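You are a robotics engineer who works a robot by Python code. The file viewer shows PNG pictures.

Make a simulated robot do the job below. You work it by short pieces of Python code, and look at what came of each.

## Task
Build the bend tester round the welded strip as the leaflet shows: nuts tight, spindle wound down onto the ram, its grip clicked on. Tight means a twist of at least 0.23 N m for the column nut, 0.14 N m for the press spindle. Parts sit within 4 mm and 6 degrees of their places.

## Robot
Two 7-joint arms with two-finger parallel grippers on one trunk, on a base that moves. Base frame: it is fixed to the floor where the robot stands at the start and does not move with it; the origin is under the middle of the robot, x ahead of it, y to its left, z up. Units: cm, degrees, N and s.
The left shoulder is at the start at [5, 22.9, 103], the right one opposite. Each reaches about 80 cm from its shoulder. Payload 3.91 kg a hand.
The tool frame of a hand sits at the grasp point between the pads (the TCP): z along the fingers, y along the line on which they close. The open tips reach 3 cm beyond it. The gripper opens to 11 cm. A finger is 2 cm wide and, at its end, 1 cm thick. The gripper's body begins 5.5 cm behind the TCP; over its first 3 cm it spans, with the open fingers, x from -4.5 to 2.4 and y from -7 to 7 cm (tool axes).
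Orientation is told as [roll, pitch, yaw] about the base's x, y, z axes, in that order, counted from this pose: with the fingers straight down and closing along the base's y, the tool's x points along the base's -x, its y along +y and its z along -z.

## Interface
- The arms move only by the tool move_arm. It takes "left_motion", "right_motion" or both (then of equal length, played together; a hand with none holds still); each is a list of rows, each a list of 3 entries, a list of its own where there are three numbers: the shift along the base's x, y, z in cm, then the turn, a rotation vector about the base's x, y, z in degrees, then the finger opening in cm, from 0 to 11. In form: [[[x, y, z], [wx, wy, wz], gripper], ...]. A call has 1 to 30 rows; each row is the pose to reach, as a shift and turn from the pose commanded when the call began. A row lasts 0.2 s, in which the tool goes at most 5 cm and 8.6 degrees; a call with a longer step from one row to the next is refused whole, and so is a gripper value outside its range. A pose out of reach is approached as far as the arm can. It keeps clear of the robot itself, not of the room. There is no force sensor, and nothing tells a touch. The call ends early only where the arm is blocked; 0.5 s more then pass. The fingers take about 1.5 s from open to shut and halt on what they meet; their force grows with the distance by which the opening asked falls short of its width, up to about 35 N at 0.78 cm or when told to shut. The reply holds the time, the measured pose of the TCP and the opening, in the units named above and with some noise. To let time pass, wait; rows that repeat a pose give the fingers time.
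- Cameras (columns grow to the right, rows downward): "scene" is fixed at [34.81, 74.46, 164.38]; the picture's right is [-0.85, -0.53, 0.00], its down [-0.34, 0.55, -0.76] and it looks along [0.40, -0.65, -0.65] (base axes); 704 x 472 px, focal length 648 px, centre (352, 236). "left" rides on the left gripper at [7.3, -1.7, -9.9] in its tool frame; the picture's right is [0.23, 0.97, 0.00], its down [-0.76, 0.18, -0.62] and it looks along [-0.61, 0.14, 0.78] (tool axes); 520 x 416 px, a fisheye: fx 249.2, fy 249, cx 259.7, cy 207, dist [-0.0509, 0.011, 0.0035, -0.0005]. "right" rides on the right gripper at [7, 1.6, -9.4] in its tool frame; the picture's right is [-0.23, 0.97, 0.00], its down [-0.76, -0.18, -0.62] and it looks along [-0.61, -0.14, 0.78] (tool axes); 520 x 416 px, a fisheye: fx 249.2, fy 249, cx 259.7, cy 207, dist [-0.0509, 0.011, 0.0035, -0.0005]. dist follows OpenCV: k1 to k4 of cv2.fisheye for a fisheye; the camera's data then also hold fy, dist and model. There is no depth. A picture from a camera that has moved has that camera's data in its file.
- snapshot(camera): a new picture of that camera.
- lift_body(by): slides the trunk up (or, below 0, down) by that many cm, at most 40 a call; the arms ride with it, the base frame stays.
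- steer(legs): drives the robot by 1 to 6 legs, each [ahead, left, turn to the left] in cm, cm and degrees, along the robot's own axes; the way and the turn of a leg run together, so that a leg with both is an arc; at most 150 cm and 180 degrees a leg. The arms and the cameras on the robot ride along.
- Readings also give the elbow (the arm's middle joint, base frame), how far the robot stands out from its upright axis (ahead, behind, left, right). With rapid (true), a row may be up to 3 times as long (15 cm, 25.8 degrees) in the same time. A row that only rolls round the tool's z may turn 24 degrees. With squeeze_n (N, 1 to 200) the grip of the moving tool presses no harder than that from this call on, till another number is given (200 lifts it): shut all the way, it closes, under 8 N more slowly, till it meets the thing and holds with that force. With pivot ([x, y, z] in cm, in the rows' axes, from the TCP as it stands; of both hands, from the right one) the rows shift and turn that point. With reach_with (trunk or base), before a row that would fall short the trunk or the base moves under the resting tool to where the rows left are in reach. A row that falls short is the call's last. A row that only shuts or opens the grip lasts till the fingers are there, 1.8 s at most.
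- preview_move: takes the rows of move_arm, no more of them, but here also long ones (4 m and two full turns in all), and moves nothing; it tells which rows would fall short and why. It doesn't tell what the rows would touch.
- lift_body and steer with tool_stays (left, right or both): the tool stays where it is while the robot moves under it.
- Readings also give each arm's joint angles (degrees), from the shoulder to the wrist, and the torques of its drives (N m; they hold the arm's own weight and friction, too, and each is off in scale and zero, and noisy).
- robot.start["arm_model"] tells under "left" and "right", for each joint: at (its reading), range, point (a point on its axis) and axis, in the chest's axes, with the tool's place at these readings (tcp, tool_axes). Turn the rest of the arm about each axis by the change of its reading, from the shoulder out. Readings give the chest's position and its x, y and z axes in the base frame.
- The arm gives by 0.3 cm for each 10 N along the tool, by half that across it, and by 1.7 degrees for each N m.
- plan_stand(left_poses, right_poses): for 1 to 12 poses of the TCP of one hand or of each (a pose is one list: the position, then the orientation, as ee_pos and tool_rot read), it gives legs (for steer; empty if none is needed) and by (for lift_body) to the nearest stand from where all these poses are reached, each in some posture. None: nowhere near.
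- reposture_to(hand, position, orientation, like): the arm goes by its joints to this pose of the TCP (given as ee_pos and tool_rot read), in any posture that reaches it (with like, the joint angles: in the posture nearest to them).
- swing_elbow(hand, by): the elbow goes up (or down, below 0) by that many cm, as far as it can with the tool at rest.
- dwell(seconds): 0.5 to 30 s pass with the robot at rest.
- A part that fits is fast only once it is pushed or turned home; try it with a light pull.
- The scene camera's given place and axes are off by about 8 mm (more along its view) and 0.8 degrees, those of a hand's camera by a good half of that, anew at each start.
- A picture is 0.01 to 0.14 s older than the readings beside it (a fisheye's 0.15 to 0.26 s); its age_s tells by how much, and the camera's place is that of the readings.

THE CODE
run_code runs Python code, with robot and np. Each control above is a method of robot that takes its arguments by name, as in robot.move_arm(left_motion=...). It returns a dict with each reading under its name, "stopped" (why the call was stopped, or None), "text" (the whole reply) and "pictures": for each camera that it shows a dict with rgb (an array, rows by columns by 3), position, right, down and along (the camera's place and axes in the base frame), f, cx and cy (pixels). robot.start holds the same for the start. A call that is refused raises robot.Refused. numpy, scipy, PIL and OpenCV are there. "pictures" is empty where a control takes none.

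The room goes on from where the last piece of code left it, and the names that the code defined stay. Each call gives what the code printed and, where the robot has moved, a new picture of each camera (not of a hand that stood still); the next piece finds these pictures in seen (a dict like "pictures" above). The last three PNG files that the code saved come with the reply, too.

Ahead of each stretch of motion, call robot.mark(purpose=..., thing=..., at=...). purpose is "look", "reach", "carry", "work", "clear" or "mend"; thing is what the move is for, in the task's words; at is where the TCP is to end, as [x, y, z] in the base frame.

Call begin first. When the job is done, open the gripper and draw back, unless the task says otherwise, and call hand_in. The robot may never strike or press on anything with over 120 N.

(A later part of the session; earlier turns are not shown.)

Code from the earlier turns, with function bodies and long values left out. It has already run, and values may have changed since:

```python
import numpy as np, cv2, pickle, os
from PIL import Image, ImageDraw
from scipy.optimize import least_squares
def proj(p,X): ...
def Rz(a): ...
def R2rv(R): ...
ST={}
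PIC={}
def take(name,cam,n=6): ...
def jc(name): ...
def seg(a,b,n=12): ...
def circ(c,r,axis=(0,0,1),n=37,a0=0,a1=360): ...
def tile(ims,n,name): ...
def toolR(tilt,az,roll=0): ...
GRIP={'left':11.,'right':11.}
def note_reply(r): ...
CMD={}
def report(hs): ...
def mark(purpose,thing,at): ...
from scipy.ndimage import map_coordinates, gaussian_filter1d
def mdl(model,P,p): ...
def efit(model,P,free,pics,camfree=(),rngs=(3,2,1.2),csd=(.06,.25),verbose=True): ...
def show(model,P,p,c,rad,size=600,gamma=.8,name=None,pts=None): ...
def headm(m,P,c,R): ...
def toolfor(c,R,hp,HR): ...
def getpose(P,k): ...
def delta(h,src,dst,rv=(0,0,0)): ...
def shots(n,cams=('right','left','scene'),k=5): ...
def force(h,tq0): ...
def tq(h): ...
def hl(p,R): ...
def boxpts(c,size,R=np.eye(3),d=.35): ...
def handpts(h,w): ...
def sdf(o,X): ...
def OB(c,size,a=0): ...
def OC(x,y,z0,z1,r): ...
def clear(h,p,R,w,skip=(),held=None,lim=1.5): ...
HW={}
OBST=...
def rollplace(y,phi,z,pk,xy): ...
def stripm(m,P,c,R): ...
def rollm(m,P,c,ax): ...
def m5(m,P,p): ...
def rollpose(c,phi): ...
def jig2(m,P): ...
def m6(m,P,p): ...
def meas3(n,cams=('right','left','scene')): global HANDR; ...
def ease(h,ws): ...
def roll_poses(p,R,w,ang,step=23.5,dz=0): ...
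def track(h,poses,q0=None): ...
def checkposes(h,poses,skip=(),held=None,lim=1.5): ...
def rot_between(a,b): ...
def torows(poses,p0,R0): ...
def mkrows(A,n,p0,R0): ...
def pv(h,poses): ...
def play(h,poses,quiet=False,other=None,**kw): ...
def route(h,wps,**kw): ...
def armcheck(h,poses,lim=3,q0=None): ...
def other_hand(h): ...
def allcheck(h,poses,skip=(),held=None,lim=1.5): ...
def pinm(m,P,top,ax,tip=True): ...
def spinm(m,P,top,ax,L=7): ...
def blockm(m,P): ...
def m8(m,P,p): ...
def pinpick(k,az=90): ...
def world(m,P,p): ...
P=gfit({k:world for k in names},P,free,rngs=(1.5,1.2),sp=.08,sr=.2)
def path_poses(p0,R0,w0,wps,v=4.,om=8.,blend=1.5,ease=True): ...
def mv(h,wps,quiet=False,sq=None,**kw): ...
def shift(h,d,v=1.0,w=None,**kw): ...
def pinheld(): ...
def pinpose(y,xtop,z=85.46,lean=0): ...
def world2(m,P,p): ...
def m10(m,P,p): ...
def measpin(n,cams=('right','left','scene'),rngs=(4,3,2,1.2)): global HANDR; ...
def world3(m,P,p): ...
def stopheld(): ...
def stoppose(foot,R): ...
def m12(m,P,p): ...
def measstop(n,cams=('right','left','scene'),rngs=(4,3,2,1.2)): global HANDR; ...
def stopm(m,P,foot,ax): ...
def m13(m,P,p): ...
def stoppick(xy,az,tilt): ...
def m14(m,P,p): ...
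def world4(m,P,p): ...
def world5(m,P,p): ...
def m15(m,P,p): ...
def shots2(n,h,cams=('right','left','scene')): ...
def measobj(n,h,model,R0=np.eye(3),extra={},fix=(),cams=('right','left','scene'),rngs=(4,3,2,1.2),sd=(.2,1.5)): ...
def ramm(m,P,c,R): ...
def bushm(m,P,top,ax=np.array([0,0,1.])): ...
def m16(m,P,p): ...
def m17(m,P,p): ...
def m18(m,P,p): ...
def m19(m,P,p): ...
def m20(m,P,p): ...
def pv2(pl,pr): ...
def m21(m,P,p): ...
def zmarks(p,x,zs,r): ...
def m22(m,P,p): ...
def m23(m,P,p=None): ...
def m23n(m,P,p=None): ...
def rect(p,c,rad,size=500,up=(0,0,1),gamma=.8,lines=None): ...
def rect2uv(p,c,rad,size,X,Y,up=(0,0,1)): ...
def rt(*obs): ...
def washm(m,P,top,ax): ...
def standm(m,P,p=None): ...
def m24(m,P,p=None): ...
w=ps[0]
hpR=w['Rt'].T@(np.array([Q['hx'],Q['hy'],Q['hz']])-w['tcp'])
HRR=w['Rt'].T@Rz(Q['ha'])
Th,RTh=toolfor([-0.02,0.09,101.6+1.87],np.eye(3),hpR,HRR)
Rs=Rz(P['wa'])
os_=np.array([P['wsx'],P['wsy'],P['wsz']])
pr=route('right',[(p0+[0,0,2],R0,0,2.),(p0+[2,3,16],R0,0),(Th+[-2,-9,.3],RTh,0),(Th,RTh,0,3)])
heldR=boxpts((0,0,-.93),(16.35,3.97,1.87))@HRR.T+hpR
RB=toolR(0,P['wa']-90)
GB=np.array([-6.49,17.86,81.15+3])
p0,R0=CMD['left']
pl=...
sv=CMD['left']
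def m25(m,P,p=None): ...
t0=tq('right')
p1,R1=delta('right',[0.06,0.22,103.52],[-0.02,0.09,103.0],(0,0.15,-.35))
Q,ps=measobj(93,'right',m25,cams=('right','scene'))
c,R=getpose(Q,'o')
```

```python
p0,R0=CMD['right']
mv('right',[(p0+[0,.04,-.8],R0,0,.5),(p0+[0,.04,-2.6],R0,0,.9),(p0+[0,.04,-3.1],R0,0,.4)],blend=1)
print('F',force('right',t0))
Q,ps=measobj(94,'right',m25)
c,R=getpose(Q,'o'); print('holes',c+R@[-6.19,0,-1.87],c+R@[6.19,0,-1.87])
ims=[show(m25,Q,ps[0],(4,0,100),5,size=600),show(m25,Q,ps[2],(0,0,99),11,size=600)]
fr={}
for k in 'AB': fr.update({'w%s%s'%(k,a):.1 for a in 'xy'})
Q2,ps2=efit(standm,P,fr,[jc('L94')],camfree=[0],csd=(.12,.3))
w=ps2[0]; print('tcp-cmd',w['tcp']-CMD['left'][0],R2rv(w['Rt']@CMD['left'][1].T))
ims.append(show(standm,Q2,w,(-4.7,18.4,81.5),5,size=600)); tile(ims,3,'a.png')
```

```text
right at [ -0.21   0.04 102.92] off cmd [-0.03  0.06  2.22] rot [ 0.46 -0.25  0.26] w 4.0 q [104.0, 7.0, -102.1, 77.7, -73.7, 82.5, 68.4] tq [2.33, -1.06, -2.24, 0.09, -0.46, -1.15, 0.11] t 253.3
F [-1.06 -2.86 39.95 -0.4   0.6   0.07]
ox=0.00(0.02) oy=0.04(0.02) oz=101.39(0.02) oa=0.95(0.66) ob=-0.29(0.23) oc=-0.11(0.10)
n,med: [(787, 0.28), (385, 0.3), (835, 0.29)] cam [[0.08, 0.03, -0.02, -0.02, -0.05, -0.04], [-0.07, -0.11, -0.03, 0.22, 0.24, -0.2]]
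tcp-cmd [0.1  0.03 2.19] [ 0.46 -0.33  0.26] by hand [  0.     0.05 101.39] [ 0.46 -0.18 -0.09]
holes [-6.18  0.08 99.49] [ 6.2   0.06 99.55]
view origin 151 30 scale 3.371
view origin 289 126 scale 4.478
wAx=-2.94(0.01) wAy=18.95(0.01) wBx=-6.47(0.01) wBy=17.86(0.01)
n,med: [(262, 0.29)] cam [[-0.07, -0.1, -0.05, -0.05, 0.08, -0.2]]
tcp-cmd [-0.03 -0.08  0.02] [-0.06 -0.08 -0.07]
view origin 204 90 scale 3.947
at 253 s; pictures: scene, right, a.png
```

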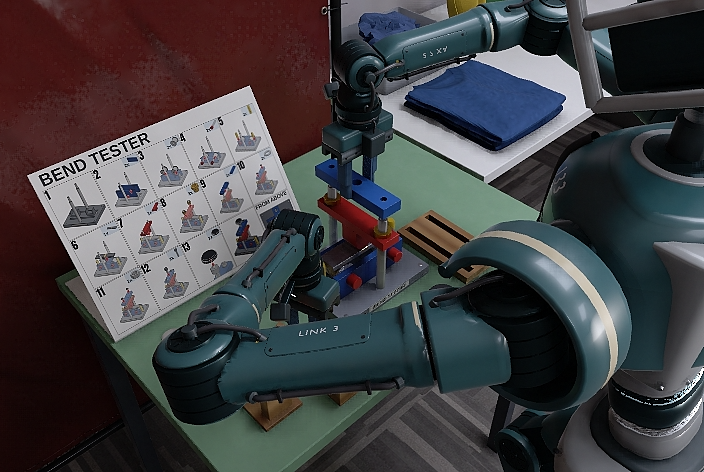

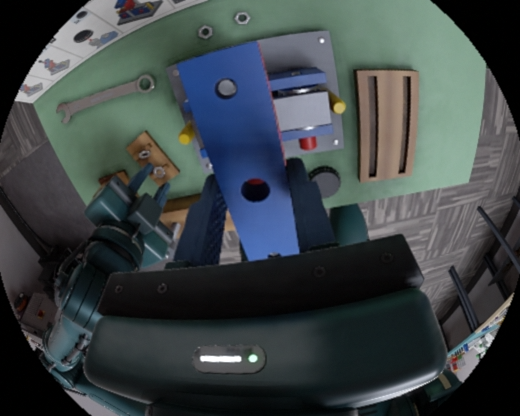

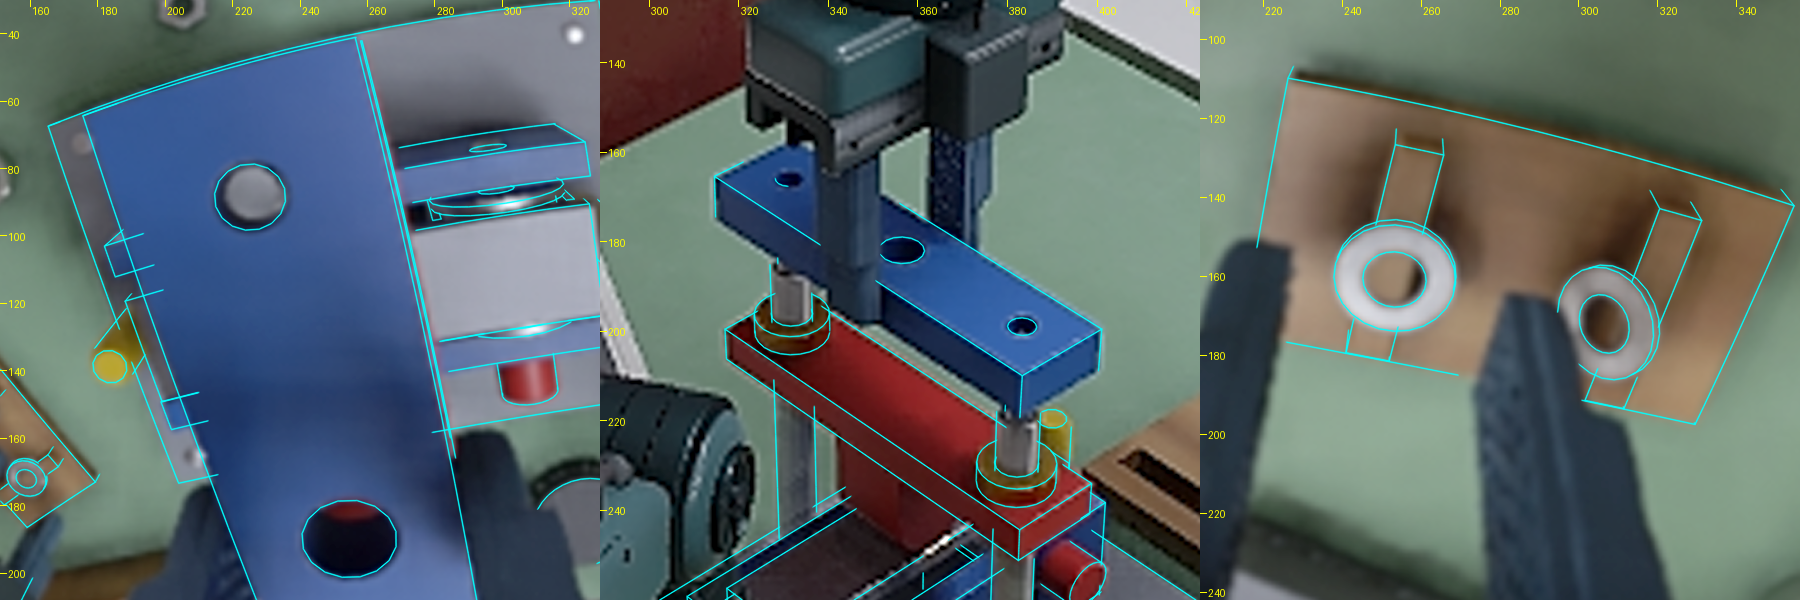

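```python
def mst(m,P,p=None):
    m.line(circ((P['a1'],P['a2'],P['oz']),P['hr']))
    m.line(circ((P['b1'],P['b2'],100.85),P['br']))
c,R=getpose(Q,'o'); h_=c+R@[6.19,0,0]
Pq=dict(Q); Pq.update(a1=h_[0],a2=h_[1],b1=6.17,b2=.09,br=.42)
q=dict(ps[0]); q['nohand']=1
Q3,_=efit(mst,Pq,{'a1':.1,'a2':.1,'b1':.1,'b2':.1,'br':.05,'hr':.05},[q],rngs=(1.2,1,1))
print('stud - hole',Q3['b1']-Q3['a1'],Q3['b2']-Q3['a2'],'cam',q['position'])
tile([rect(q,h_,.9,up=(1,0,0)),rect(q,h_,.9,up=(1,0,0),lines=mdl(mst,Q3,q).lines()),rect(ps[2],(-6.2,0,99.5),3),rect(ps[2],(6.2,0,99.5),3),rect(jc('S83'),(6.2,0,99.5),3),rect(jc('L85'),(6.2,0,99.5),3)],3,'a.png')
```

```text
a1=6.15(0.01) a2=0.06(0.01) b1=6.15(0.01) b2=0.08(0.01) br=0.41(0.01) hr=0.51(0.01)
n,med: [(69, 0.11)] cam []
stud - hole -0.0055271921374577815 0.020197027396382183 cam [  8.09  -2.29 113.35]
at 253 s; pictures: a.png
```

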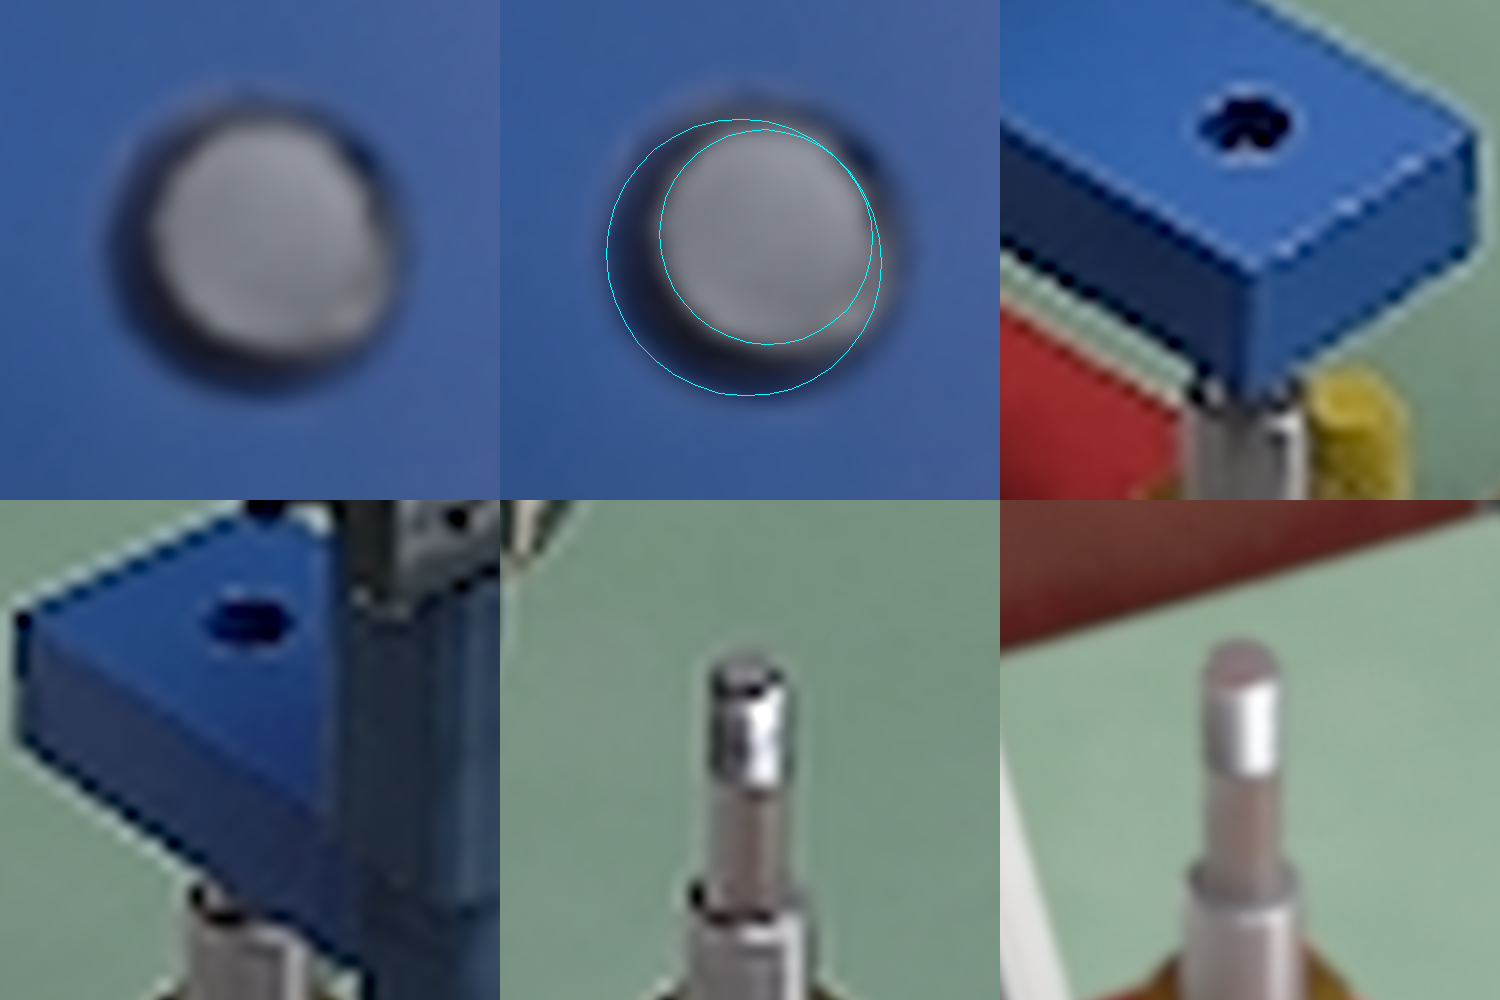

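```python
mark('mend','crosshead',(-0.1,0.09,102.7))
p0,R0=CMD['right']
mv('right',[(p0+[0,0,2.3],R0,0,1.),(p0+[-.025,.045,2.35],R0,0,.1),(p0+[-.025,.045,1.9],R0,0,.2)],blend=1)
print('F',force('right',t0))
Q,ps=measobj(95,'right',m25,cams=('right','scene'))
c,R=getpose(Q,'o'); print('holes',c+R@[-6.19,0,-1.87],c+R@[6.19,0,-1.87])
q=ps[0]; h_=c+R@[6.19,0,0]
tile([rect(q,h_,.9,up=(1,0,0)),rect(ps[1],(-6.2,0,99.5),3)],2,'a.png')
```

```text
right at [ -0.21   0.06 102.92] off cmd [-0.01  0.04  0.32] rot [-0.04 -0.25  0.07] w 4.0 q [104.4, 7.1, -102.2, 78.4, -73.7, 82.6, 69.0] tq [16.41, 1.76, 7.87, -2.14, 0.37, -0.13, 0.0] t 255.2
F [ 2.1   1.01  3.71 -0.42  0.05 -0.05]
ox=-0.02(0.02) oy=0.08(0.02) oz=101.42(0.02) oa=0.37(0.67) ob=-0.34(0.23) oc=-0.12(0.11)
n,med: [(809, 0.3), (843, 0.3)] cam [[0.07, 0.1, -0.0, -0.03, -0.1, 0.1]]
tcp-cmd [0.11 0.04 0.31] [-0.   -0.38  0.29] by hand [ -0.01   0.09 101.41] [-0.   -0.23 -0.06]
holes [-6.2   0.11 99.51] [ 6.18  0.08 99.59]
at 255 s; pictures: scene, a.png
```

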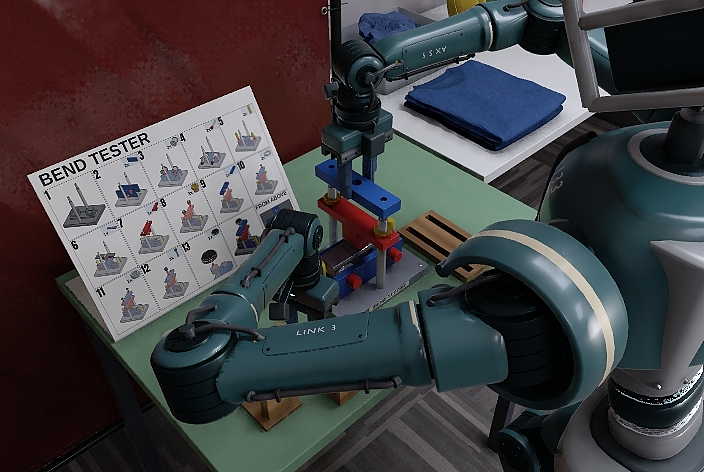

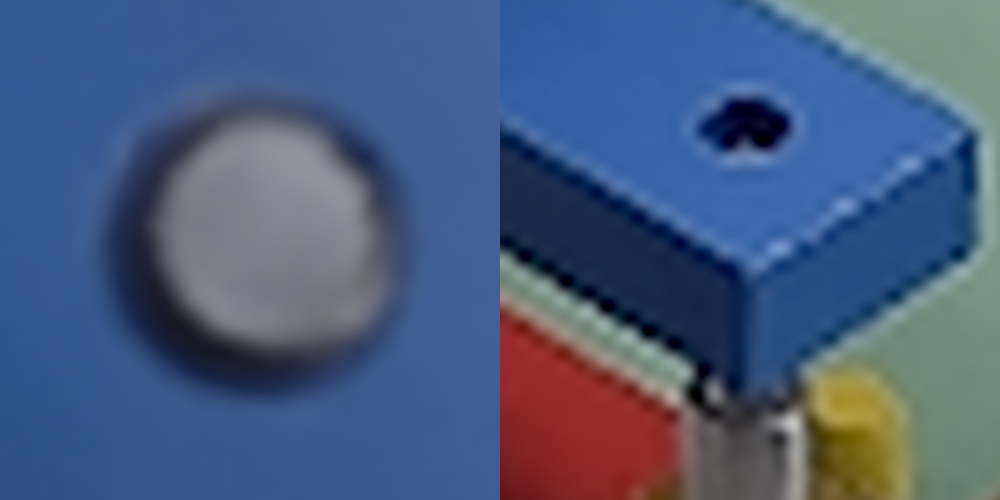

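```python
take('R95b','right',20)
from scipy.ndimage import gaussian_filter
def patch(name,c,rad=1.0,n=80,zpl=None):
    """resample on the horizontal plane through c"""
    q=name if isinstance(name,dict) else jc(name); g=np.linspace(-rad,rad,n); U,V=np.meshgrid(g,g); X=np.stack([c[0]-V,c[1]-U,c[2]+0*U],-1).reshape(-1,3); uv=proj(q,X)
    return np.stack([map_coordinates(q['rgb'][...,k].astype(float),[uv[:,1],uv[:,0]],order=3) for k in range(3)],-1).reshape(n,n,3),U,V
q=dict(ps[0]); ims=[]; A={}
for k in ('R91','R92','R93','R95b'):
    q=dict(ps[0]); q['rgb']=PIC[k]['rgb']; a,U,V=patch(q,h_); A[k]=a
    ims.append(Image.fromarray(np.clip(a*1.4,0,255).astype(np.uint8)).resize((400,400),Image.BICUBIC))
def sig(x,s): from scipy.special import erf; return .5*(1+erf(x/s/1.414))
def fit(a,x0,free,stud):
    def f(y,show=False):
        x=x0.copy(); x[free]=y; H=(np.hypot(U-x[0],V-x[1])<x[2]+.05)*np.clip((x[2]-np.hypot(U-x[0],V-x[1]))/.025+.5,0,1); S=np.clip((x[5]-np.hypot(U-x[3],V-x[4]))/.025+.5,0,1)*H
        B=np.stack([gaussian_filter(z,x[6]/.0253,mode='nearest') for z in ([1-H,H-S,S,S*U,S*V] if stud else [1-H,H,H*U,H*V])],-1).reshape(80*80,-1)
        co=np.linalg.lstsq(B,a.reshape(-1,3),rcond=None)[0]
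        if show: return (B@co).reshape(80,80,3)
        return (B@co-a.reshape(-1,3)).ravel()
    s=least_squares(f,x0[free],diff_step=None,x_scale=.01,loss='soft_l1',f_scale=4); x=x0.copy(); x[free]=s.x; return x,f(s.x,True)
x0=np.array([0,0,.54,.08,-.06,.41,.04])
for k in ('R91','R92','R93'): x,_=fit(A[k],x0,[0,1,2,6],False); print(k,x[[0,1,2,6]].round(3))
x,im=fit(A['R95b'],x0,[0,1,2,3,4,5,6],True); print(x.round(3)); ims.append(Image.fromarray(np.clip(im*1.4,0,255).astype(np.uint8)).resize((400,400),Image.BICUBIC))
cam=ps[0]['position']; S_=np.array([h_[0]-x[4],h_[1]-x[3],h_[2]])
for zt in (100.75,100.85,100.95): print(zt,'stud-hole',(cam+(S_-cam)*(zt-cam[2])/(S_[2]-cam[2])-[h_[0]-x[1],h_[1]-x[0],0]).round(3))
tile(ims,5,'a.png')
```

```text
R91 [-0.   -0.    0.55  0.04]
R92 [0.01 0.   0.54 0.05]
R93 [ 0.01 -0.01  0.55  0.05]
[ 0.01  0.01  0.53  0.07 -0.05  0.41  0.05]
100.75 stud-hole [ -0.05   0.07 100.75]
100.85 stud-hole [ -0.04   0.05 100.85]
100.95 stud-hole [ -0.02   0.03 100.95]
at 255 s; pictures: a.png
```

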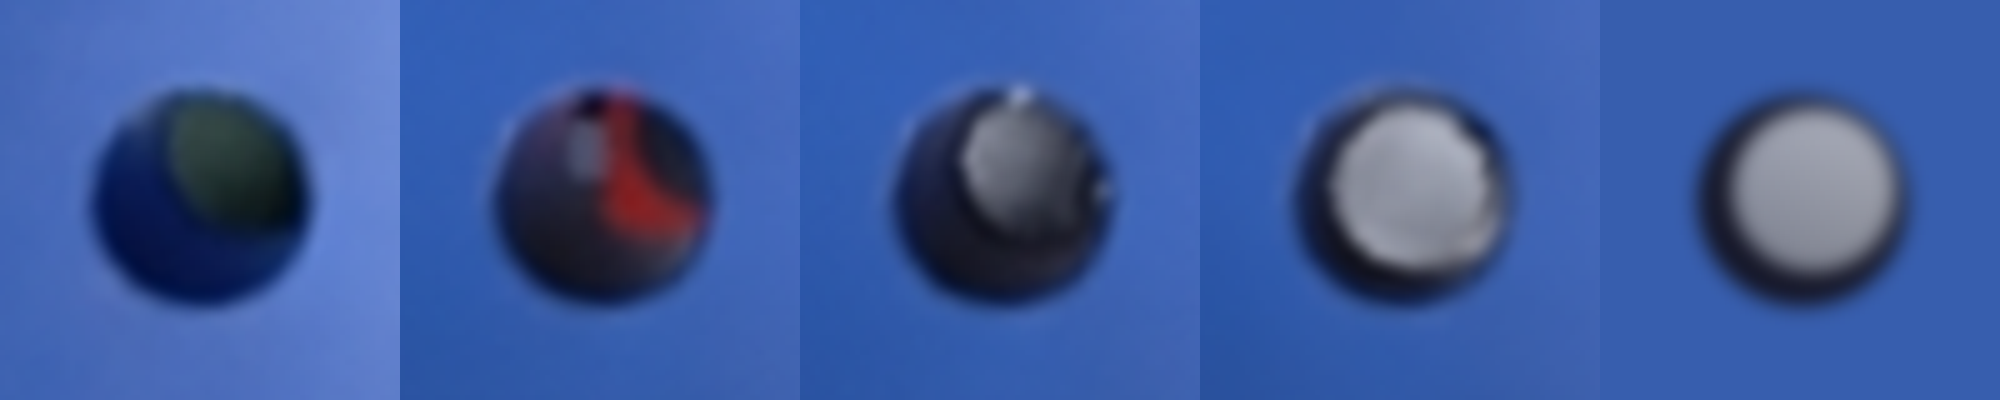

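```python
p0,R0=CMD['right']
mv('right',[(p0+[-.08,.09,0],Rz(.25)@R0,0,.04)],blend=1)
print('F',force('right',t0))
Q,ps=measobj(96,'right',m25,cams=('right','scene'))
c,R=getpose(Q,'o'); print('holes',c+R@[-6.19,0,-1.87],c+R@[6.19,0,-1.87])
def studoff(q,h_):
    global U,V
    a,U,V=patch(q,h_); x,im=fit(a,x0,[0,1,2,3,4,5,6],True); cam=q['position']; S_=np.array([h_[0]-x[4],h_[1]-x[3],h_[2]])
    print(x.round(3),'stud-hole',(cam+(S_-cam)*(100.85-cam[2])/(S_[2]-cam[2])-[h_[0]-x[1],h_[1]-x[0],0]).round(3))
studoff(ps[0],c+R@[6.19,0,0])
```

```text
right at [ -0.19   0.16 102.49] off cmd [ 0.09  0.05 -0.11] rot [-0.04  0.35  0.12] w 4.0 q [104.0, 6.9, -102.2, 78.2, -73.5, 82.7, 68.8] tq [19.28, 1.39, 9.56, -2.19, 0.28, -0.09, 0.08] t 256.7
F [ 3.58  0.22 -2.09 -0.19  0.41  0.03]
ox=-0.13(0.02) oy=0.18(0.02) oz=101.06(0.02) oa=0.40(0.67) ob=0.32(0.22) oc=0.06(0.10)
n,med: [(837, 0.32), (828, 0.28)] cam [[0.01, 0.1, 0.04, -0.11, -0.19, 0.03]]
tcp-cmd [ 0.11  0.06 -0.04] [-0.09  0.12  0.13] by hand [ -0.1    0.19 101.06] [-0.09  0.27  0.03]
holes [-6.33  0.19 99.22] [ 6.05  0.2  99.15]
[ 0.02 -0.01  0.54  0.07 -0.07  0.43  0.05] stud-hole [  0.03  -0.03 100.85]
at 257 s; pictures: scene, right
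```

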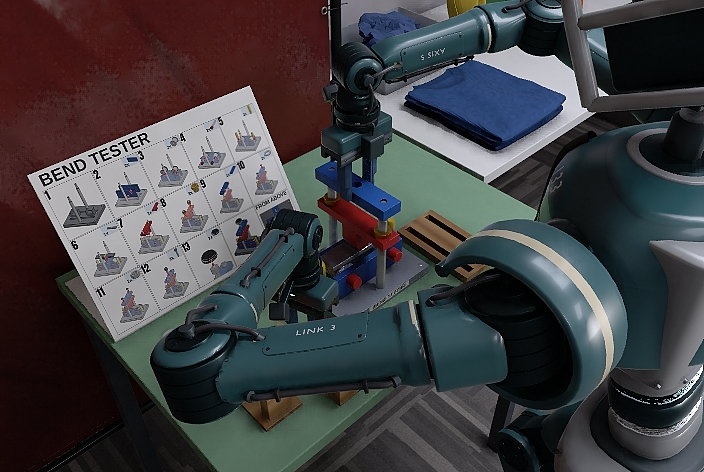

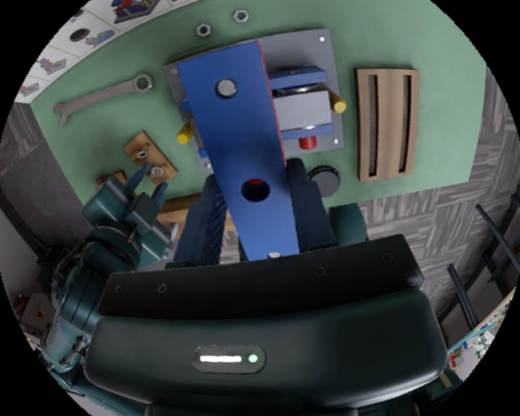

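```python
mark('carry','crosshead',(-0.1,0.12,100.87))
p0,R0=CMD['right']
pr=route('right',[(p0+[.035,-.035,-1.3],R0,0,.6),(p0+[.035,-.035,-1.95],R0,0,.35)],blend=1)
pl=route('left',[(np.array([-6.44,17.94,84.15]),RB,2.8,.6)],blend=1)
play('right',pr,other=pl)
print('F',force('right',t0))
Q,ps=measobj(97,'right',m25)
c,R=getpose(Q,'o'); print('holes',c+R@[-6.19,0,-1.87],c+R@[6.19,0,-1.87])
tile([show(m25,Q,ps[0],(4,0,100),5,size=600),show(m25,Q,ps[2],(0,0,99),11,size=600),show(m25,Q,ps[1],(-6,18,81.5),4,size=600)],3,'a.png')
```

```text
right at [ -0.15   0.14 100.97] off cmd [0.1  0.06 0.32] rot [ 0.06 -0.25  0.02] w 4.0 q [102.6, 6.8, -103.3, 78.6, -75.1, 80.9, 69.3] tq [16.5, 0.89, 7.41, -1.72, 0.28, -0.29, 0.2] t 258.4
left at [-6.43 17.93 84.15] off cmd [ 0.01 -0.01 -0.  ] rot [-0.16  0.16  0.13] w 2.86 q [70.7, 48.7, -92.9, 107.2, 72.5, -77.4, -11.3] tq [10.97, 1.26, 5.67, 1.65, 0.07, -0.04, 0.0] t 258.4
F [ 3.42 -0.29  5.25 -0.26  0.47  0.15]
ox=0.02(0.02) oy=0.15(0.01) oz=99.48(0.02) oa=-0.05(0.69) ob=-0.83(0.25) oc=-0.05(0.12)
n,med: [(795, 0.31), (298, 0.31), (837, 0.31)] cam [[-0.04, 0.07, -0.06, 0.03, -0.07, 0.14], [0.07, -0.11, -0.03, 0.33, 0.09, -0.23]]
tcp-cmd [0.11 0.07 0.26] [ 0.08 -0.35  0.18] by hand [-0.05  0.17 99.41] [ 0.08 -0.2   0.08]
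holes [-6.14  0.15 97.52] [ 6.24  0.14 97.7 ]
view origin 136 28 scale 2.941
view origin 289 126 scale 4.478
view origin 190 108 scale 4.412
at 258 s; pictures: scene, right, left, a.png
```

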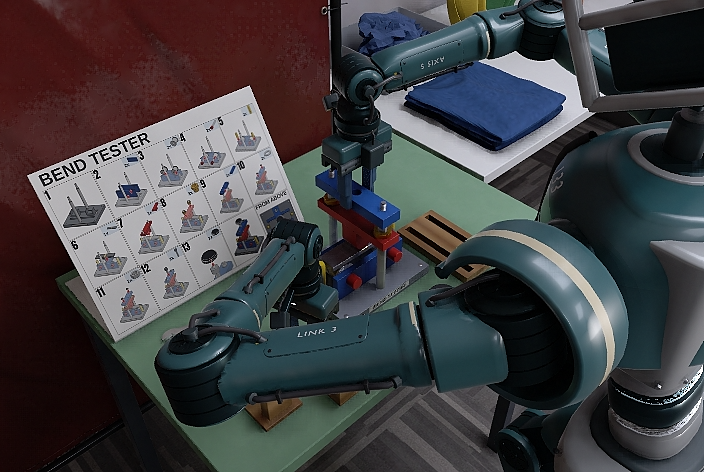

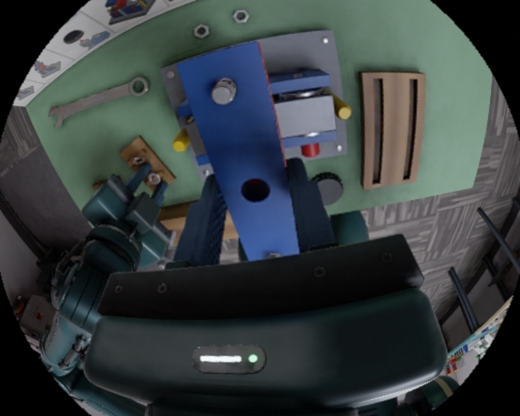

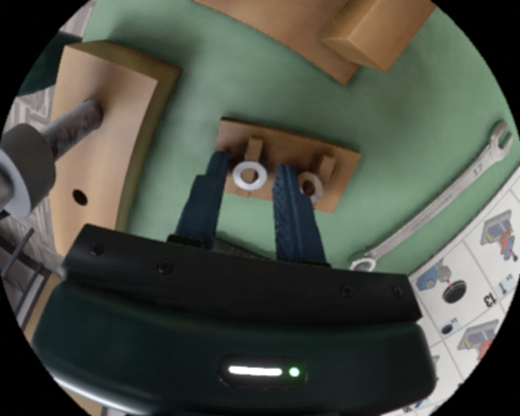

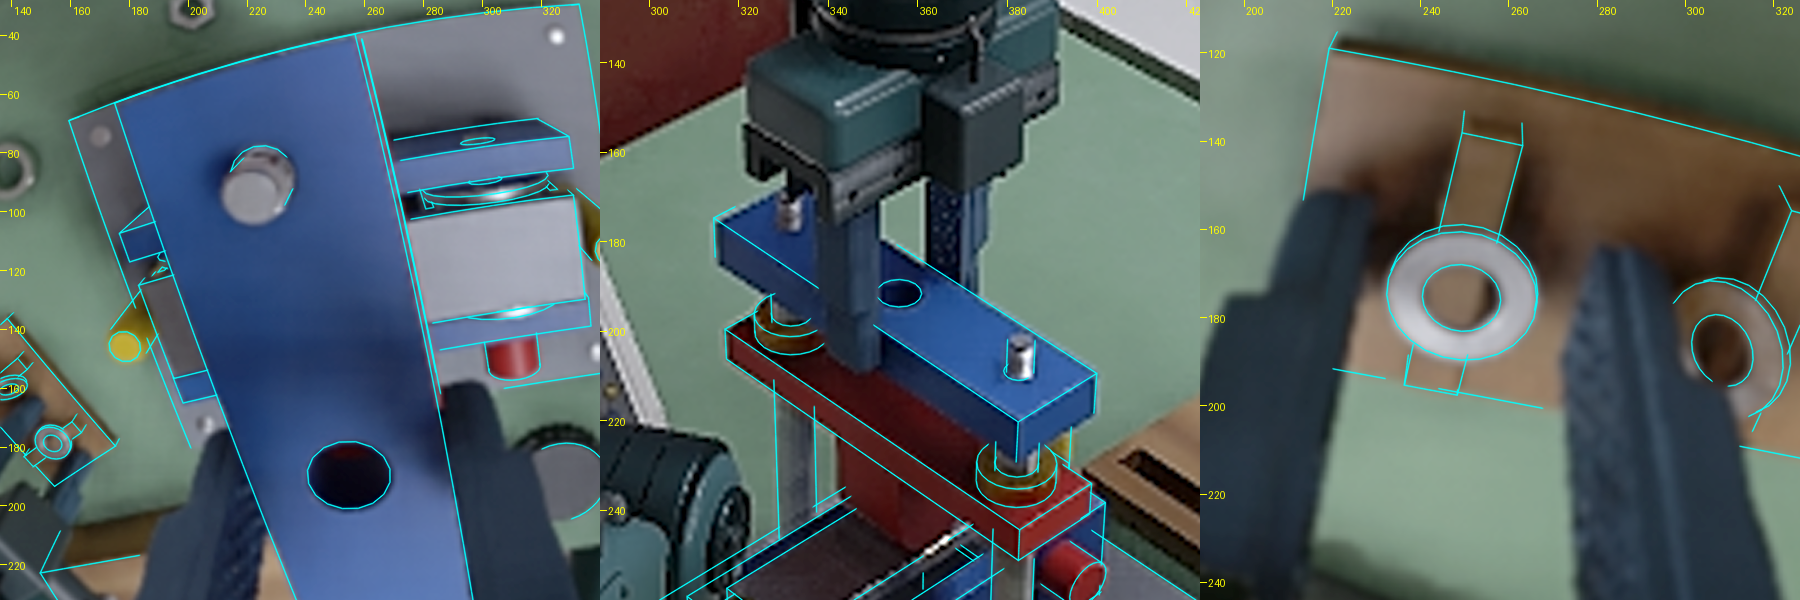

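```python
mark('reach','washer',CMD['left'][0])
r=note_reply(robot.move_arm(left_motion=[[[0,0,0],[0,0,0],0]],right_motion=[[[0,0,0],[0,0,0],4.9]])); GRIP['left']=0; GRIP['right']=4.9; HW['left']=2.0; HW['right']=0
report(['left','right'])
shots(98)
def nutm(m,P,top,R,pre=''):
    top=np.asarray(top,float); rc=P['nAF']/2/np.cos(np.pi/6); a=np.radians(30+60*np.arange(7)); V=np.c_[rc*np.cos(a),rc*np.sin(a),0*a]@R.T; h=R[:,2]*P['nH']
    for k in range(3): m.box(top-h/2,(P['nAF'],rc,P['nH']),R@Rz(60*k),False)
    for i in range(6):
        m.line(seg(top+V[i],top+V[i+1],5)); m.line(seg(top-h+V[i],top-h+V[i+1],5)); m.line(seg(top+V[i]-h*.1,top+V[i]-h*.9,4))
    m.line(circ(top+R[:,2]*.01,P['nr'],R[:,2],25))
def nutsm(m,P,p=None):
    for k in 'RL':
        if P.get('n%sin'%k,1): nutm(m,P,(P['n%sx'%k],P['n%sy'%k],79.98+P['nH']),Rz(P['n%sa'%k]))
N0=np.array([11.7,2,80.4]); best=[]
for k in PIC:
    q=jc(k); uv=proj(q,N0); d=np.linalg.norm(q['position']-N0); H,Wd=q['rgb'].shape[:2]
    if (N0-q['position'])@q['along']>0 and 10<uv[0]<Wd-10 and 10<uv[1]<H-10: best.append((round(d/q['f']*100,1),k,np.round(uv).tolist(),np.round(q['position']).tolist()))
seen_=[];L=[]
for b in sorted(best):
    if not any(np.linalg.norm(np.array(b[3])-np.array(s))<3 for s in seen_): seen_.append(b[3]); L.append(b)
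print([(b[1],b[3]) for b in L[:16]])
tile([rect(jc(b[1]),N0,4.5,size=400) for b in L[:16]],4,'a.png')
```

```text
left at [-6.43 17.95 84.15] off cmd [ 0.01  0.01 -0.  ] rot [-0.16  0.16  0.13] w 1.89 q [70.7, 48.7, -92.9, 107.1, 72.5, -77.4, -11.3] tq [11.22, 1.15, 5.53, 1.57, 0.07, 0.01, 0.0] t 259.2
right at [ -0.18   0.17 100.82] off cmd [0.07 0.08 0.17] rot [0.26 0.15 0.01] w 4.88 q [102.3, 7.1, -103.2, 78.7, -75.0, 80.7, 69.1] tq [14.33, 1.08, 6.31, -1.6, 0.0, 0.01, 0.13] t 259.2
[('R66', [13.0, -16.0, 95.0]), ('R53', [-2.0, 0.0, 100.0]), ('R10', [1.0, -18.0, 92.0]), ('R64', [-2.0, -13.0, 98.0]), ('R62', [-2.0, -13.0, 101.0]), ('R22', [-5.0, -18.0, 92.0]), ('R33', [-12.0, 9.0, 96.0]), ('R48', [-9.0, 3.0, 100.0]), ('R43', [-8.0, -7.0, 100.0]), ('R26', [-12.0, -4.0, 97.0]), ('R77', [7.0, -8.0, 108.0]), ('R31', [-12.0, 9.0, 99.0]), ('R25', [-11.0, -5.0, 100.0]), ('R59', [-5.0, -23.0, 88.0]), ('R98', [8.0, -2.0, 111.0]), ('L69', [-7.0, -1.0, 106.0])]
at 259 s; pictures: scene, right, left, a.png
```

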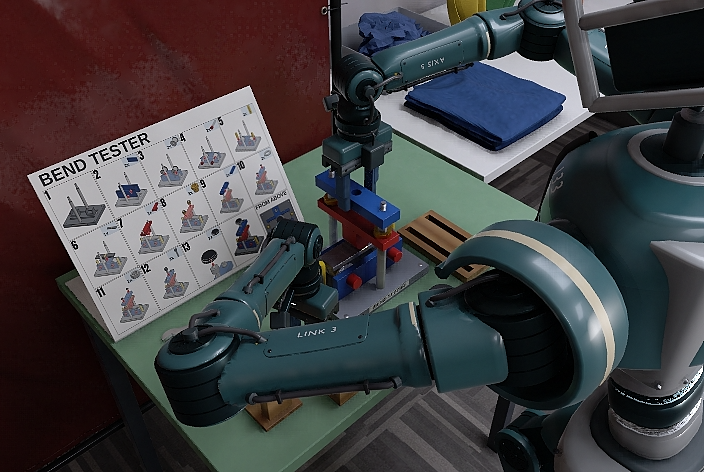

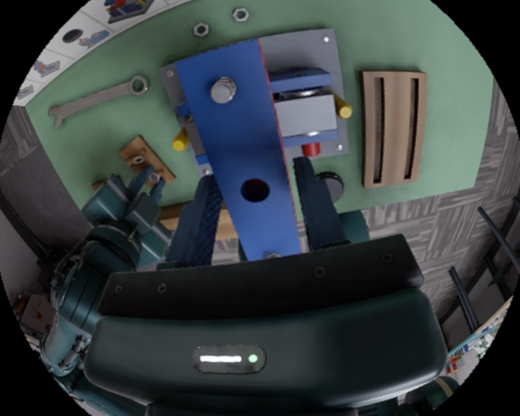

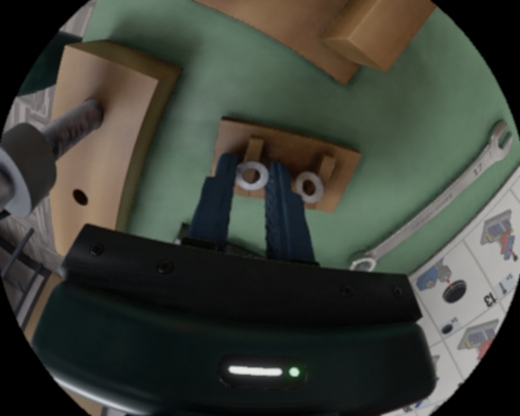

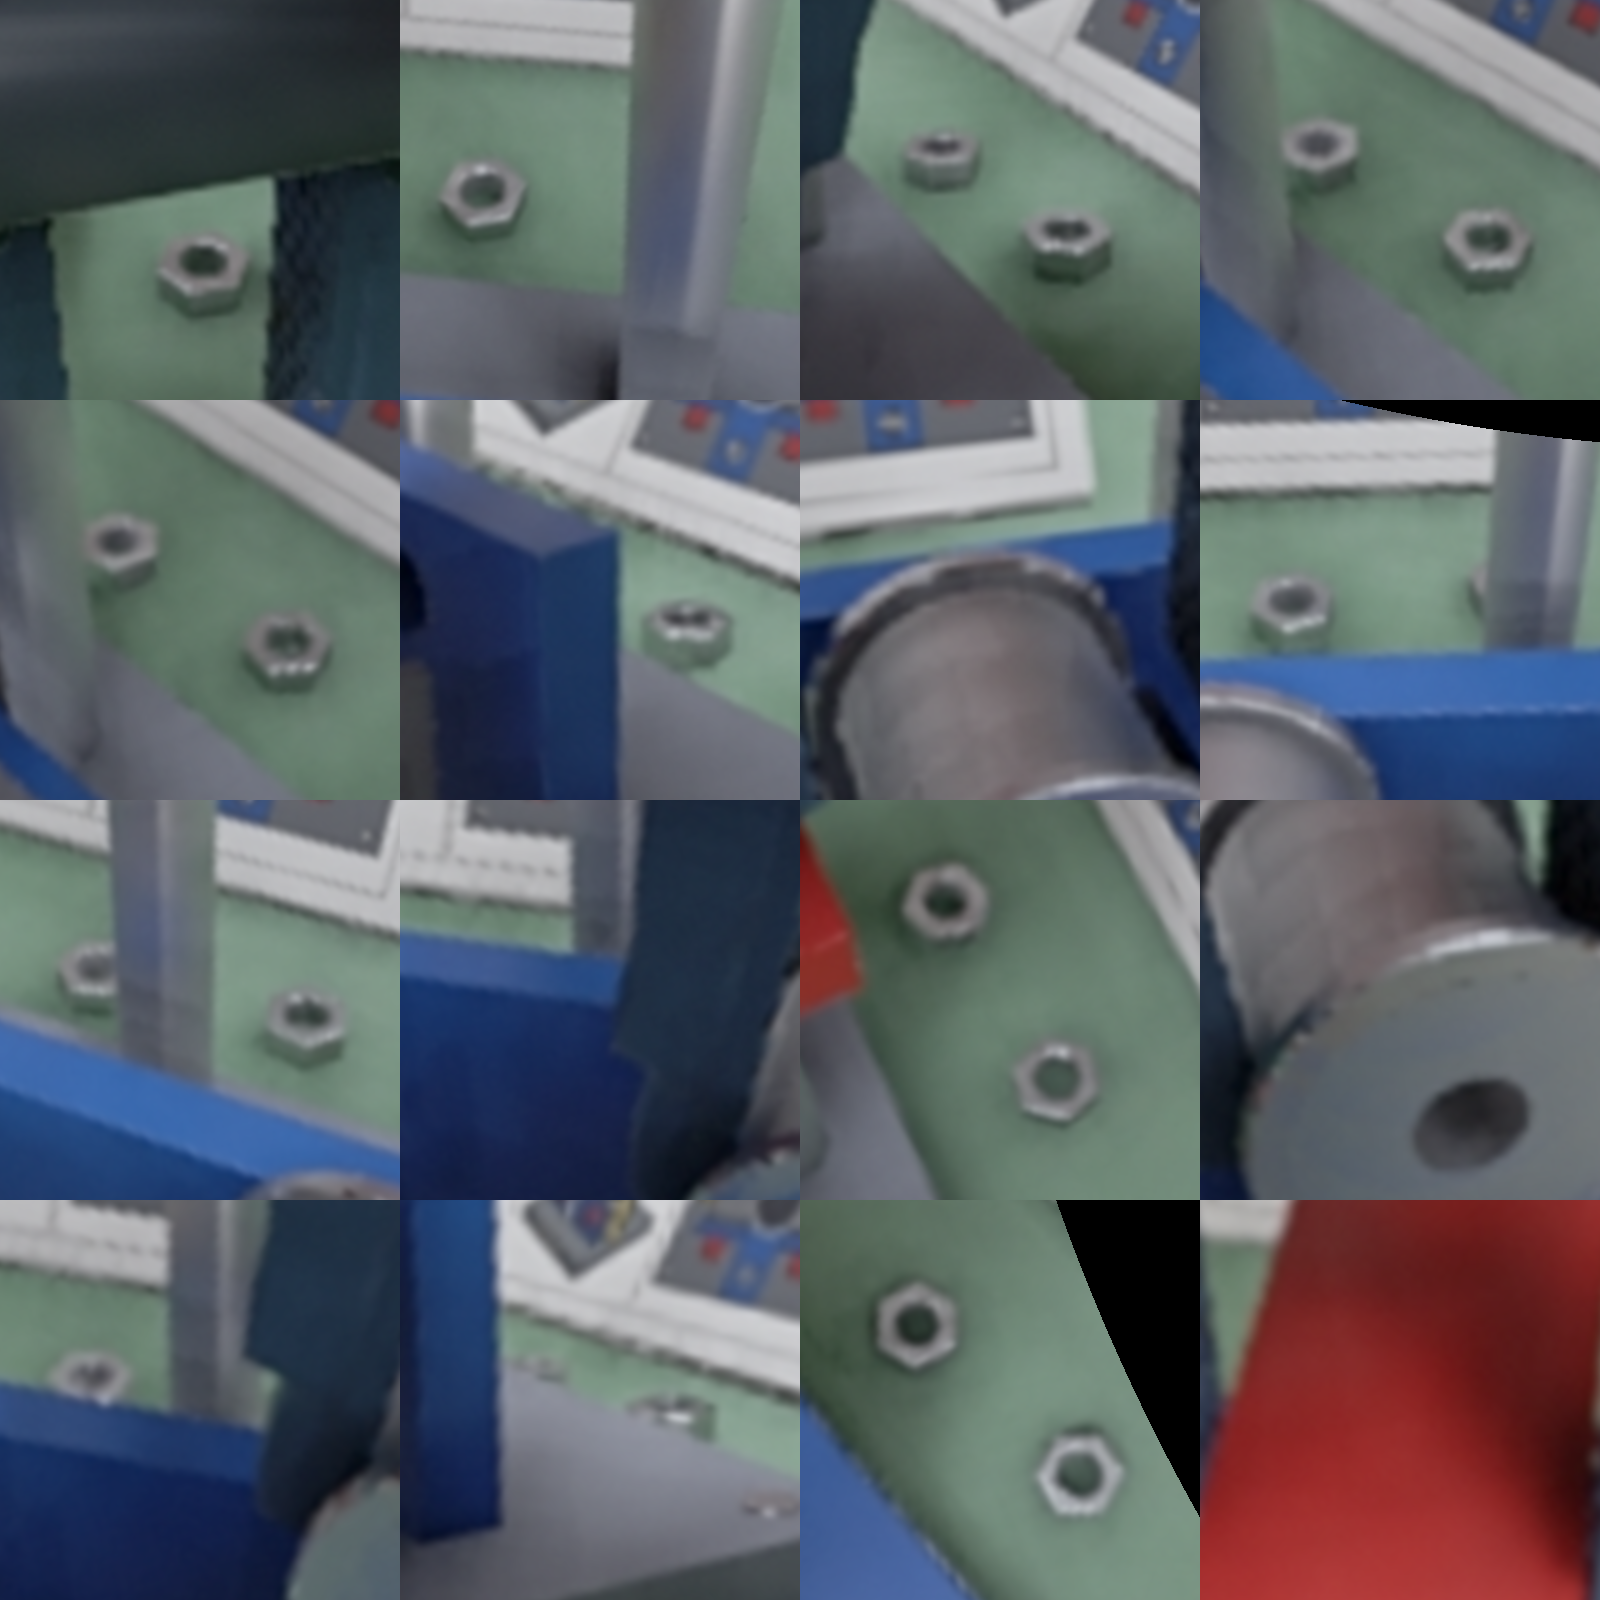

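```python
P.update(nAF=1.7,nH=.84,nr=.48,nRx=11.9,nRy=-.55,nLx=11.4,nLy=4.45,nRa=45,nLa=15)
P.update(headin=1,hx=-.03,hy=.12,hz=99.42,ha=0)
def m26(m,P,p=None):
    m24(m,P,p); nutsm(m,P,p)
Q,ps=efit(m26,P,{'hx':.1,'hy':.1,'hz':.1,'ha':.3},[jc('R98'),jc('S98')],camfree=[0],csd=(.12,.3))
for k in('hx','hy','hz','ha'): P[k]=Q[k]
# nuts
import itertools
def fitn(a,b):
    Pq=dict(P,nRa=a,nLa=b)
    pics=[ps[0]]+[jc(k) for k in('R77','R64','R10','R62')]
    pics[2]['mask']=pics[4]['mask']=lambda uv:np.ones(len(uv),bool)
    return efit(nutsm,Pq,{'nRx':.2,'nRy':.2,'nLx':.2,'nLy':.2,'nRa':10,'nLa':10,'nAF':.03,'nH':.05,'nr':.05},pics,camfree=[1,2,3,4],csd=(.06,.15),rngs=(2,1.5,1,1))
for a,b in((45,15),(15,45)): Q,pn=fitn(a,b)
Q,pn=fitn(45,15)
tile([rect(q,N0,4.5,size=500,lines=mdl(nutsm,Q,q).lines()) for q in pn]+[show(m26,P,ps[1],(0,0,98),10,size=500)],3,'a.png')
```

```text
hx=-0.02(0.02) hy=0.16(0.01) hz=99.42(0.02) ha=-0.04(0.09)
n,med: [(887, 0.34), (978, 0.33)] cam [[-0.01, 0.08, -0.06, -0.1, -0.16, -0.03]]
nRx=11.92(0.02) nRy=-0.43(0.02) nLx=11.42(0.02) nLy=4.49(0.02) nRa=48.15(1.47) nLa=17.35(1.71) nAF=1.70(0.01) nH=0.78(0.02) nr=0.48(0.01)
n,med: [(138, 0.23), (135, 0.24), (137, 0.21), (134, 0.24), (137, 0.21)] cam [[-0.03, -0.04, -0.03, -0.09, 0.08, -0.02], [-0.01, 0.03, 0.02, 0.03, -0.01, 0.05], [-0.01, 0.01, 0.01, 0.03, 0.01, 0.01], [-0.02, 0.02, 0.01, 0.04, 0.01, 0.05]]
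nRx=11.93(0.02) nRy=-0.45(0.02) nLx=11.44(0.02) nLy=4.49(0.02) nRa=9.03(2.24) nLa=44.71(2.37) nAF=1.70(0.02) nH=0.79(0.02) nr=0.48(0.01)
n,med: [(120, 0.33), (132, 0.38), (129, 0.32), (130, 0.25), (123, 0.33)] cam [[-0.03, -0.04, -0.02, -0.07, 0.06, -0.0], [0.0, 0.02, 0.02, 0.03, -0.03, 0.03], [0.0, 0.0, 0.01, 0.02, -0.01, -0.01], [0.0, 0.02, 0.02, 0.03, -0.02, 0.02]]
nRx=11.92(0.02) nRy=-0.43(0.02) nLx=11.42(0.02) nLy=4.49(0.02) nRa=48.15(1.47) nLa=17.35(1.71) nAF=1.70(0.01) nH=0.78(0.02) nr=0.48(0.01)
n,med: [(138, 0.23), (135, 0.24), (137, 0.21), (134, 0.24), (137, 0.21)] cam [[-0.03, -0.04, -0.03, -0.09, 0.08, -0.02], [-0.01, 0.03, 0.02, 0.03, -0.01, 0.05], [-0.01, 0.01, 0.01, 0.03, 0.01, 0.01], [-0.02, 0.02, 0.01, 0.04, 0.01, 0.05]]
view origin 296 138 scale 4.167
at 259 s; pictures: a.png
```

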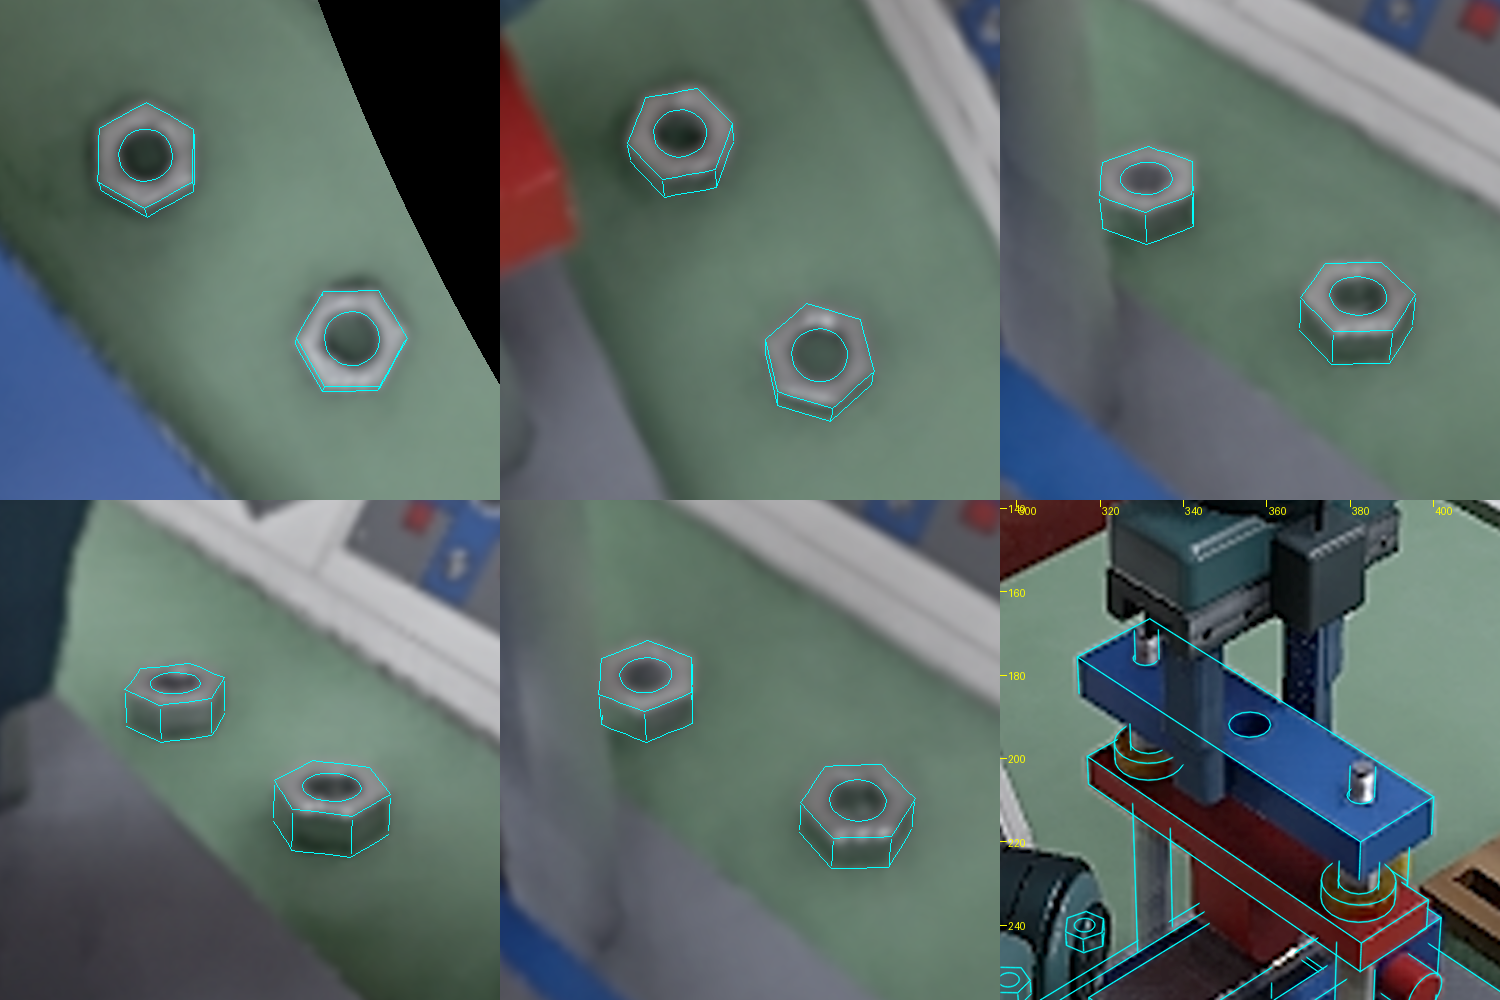

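```python
for k in Q:
    if k.startswith('n'): P[k]=Q[k]
OBST['head']=OB((-.02,.14,98.47),(16.35,3.97,1.9))
OBST['nutR']=OC(11.92,-.43,80,80.8,.9); OBST['nutL']=OC(11.42,4.49,80,80.8,.9)
for k in [k for k in OBST if k.startswith('oh')]: del OBST[k]
def forearm_clear(el,Wp):
    X=np.linspace(el,Wp,16); rad=np.linspace(6,4.2,16); return min((sdf(o,X)-rad).min() for n,o in OBST.items())
def nutgrasp(k,az,tilt):
    R=toolR(tilt,az); c=np.array([P['n%sx'%k],P['n%sy'%k],80.4])
    # lowest finger corner 0.15 above the table
    t=np.radians(abs(tilt)); d=(80.4-80.13-np.sin(t)*1.0)/np.cos(t)
    return c-R[:,2]*(3-d),R,d
res=[]
for h in('left','right'):
  for k in 'RL':
    for az in P['n%sa'%k]-90+np.arange(-180,180,60):
        for tilt in (-20,-15,-10,-5,0,5,10,15,20):
            p,R,d=nutgrasp(k,az,tilt); Wp=p-19*R[:,2]; S=np.array([-42.8,20.4 if h=='left' else -25.3,118]); dist=np.linalg.norm(Wp-S)
            cl=clear(h,p,R,2.6,skip=('table','nut'+k),lim=3); m=cl[0] if cl else (3,)
            if m[0]>.4: res.append((h,k,round(az),tilt,round(dist,1),m,round(d,2)))
for r_ in res:
    if r_[4]<63.5: print(r_)
print({k:v for k,v in ST.items() if 'out' in k or 'robot' in k or 'chest' in k})
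```

```text
('left', 'R', -102, 20, np.float64(60.3), (0.41, 'body', 'ram'), np.float64(-0.08))
('left', 'R', 18, -5, np.float64(62.1), (0.48, 'cam', 'head'), np.float64(0.18))
('left', 'R', 78, -20, np.float64(60.3), (0.41, 'body', 'ram'), np.float64(-0.08))
('left', 'L', -133, 5, np.float64(59.5), (0.55, 'finger', 'base'), np.float64(0.18))
('left', 'L', -133, 10, np.float64(60.5), (0.55, 'finger', 'base'), np.float64(0.1))
('left', 'L', -133, 15, np.float64(61.5), (0.58, 'finger', 'base'), np.float64(0.01))
('right', 'R', -42, -5, np.float64(62.9), (0.72, 'body', 'ram'), np.float64(0.18))
{'robot x, y, heading': [33.68, 11.22, -14.7], 'stands out': [57.8, 29.5, 51.1, 31.2], 'chest position': [33.92, 11.24, 117.63], 'chest axes': [[0.967, -0.2546, 0.0], [0.2546, 0.967, 0.0], [0.0, 0.0, 1.0]], "left joints allow a turn about the tool's z of": [160.0, -190.0], "right joints allow a turn about the tool's z of": [120.0, -240.0], 'right hand out of reach, approached as far as the arm can': 'row 12 (row 12: joint 7 at its end (1 is at the shoulder); short by 0.7 cm and 9.0 degrees)'}
at 259 s; pictures: none, as the robot has not moved
```

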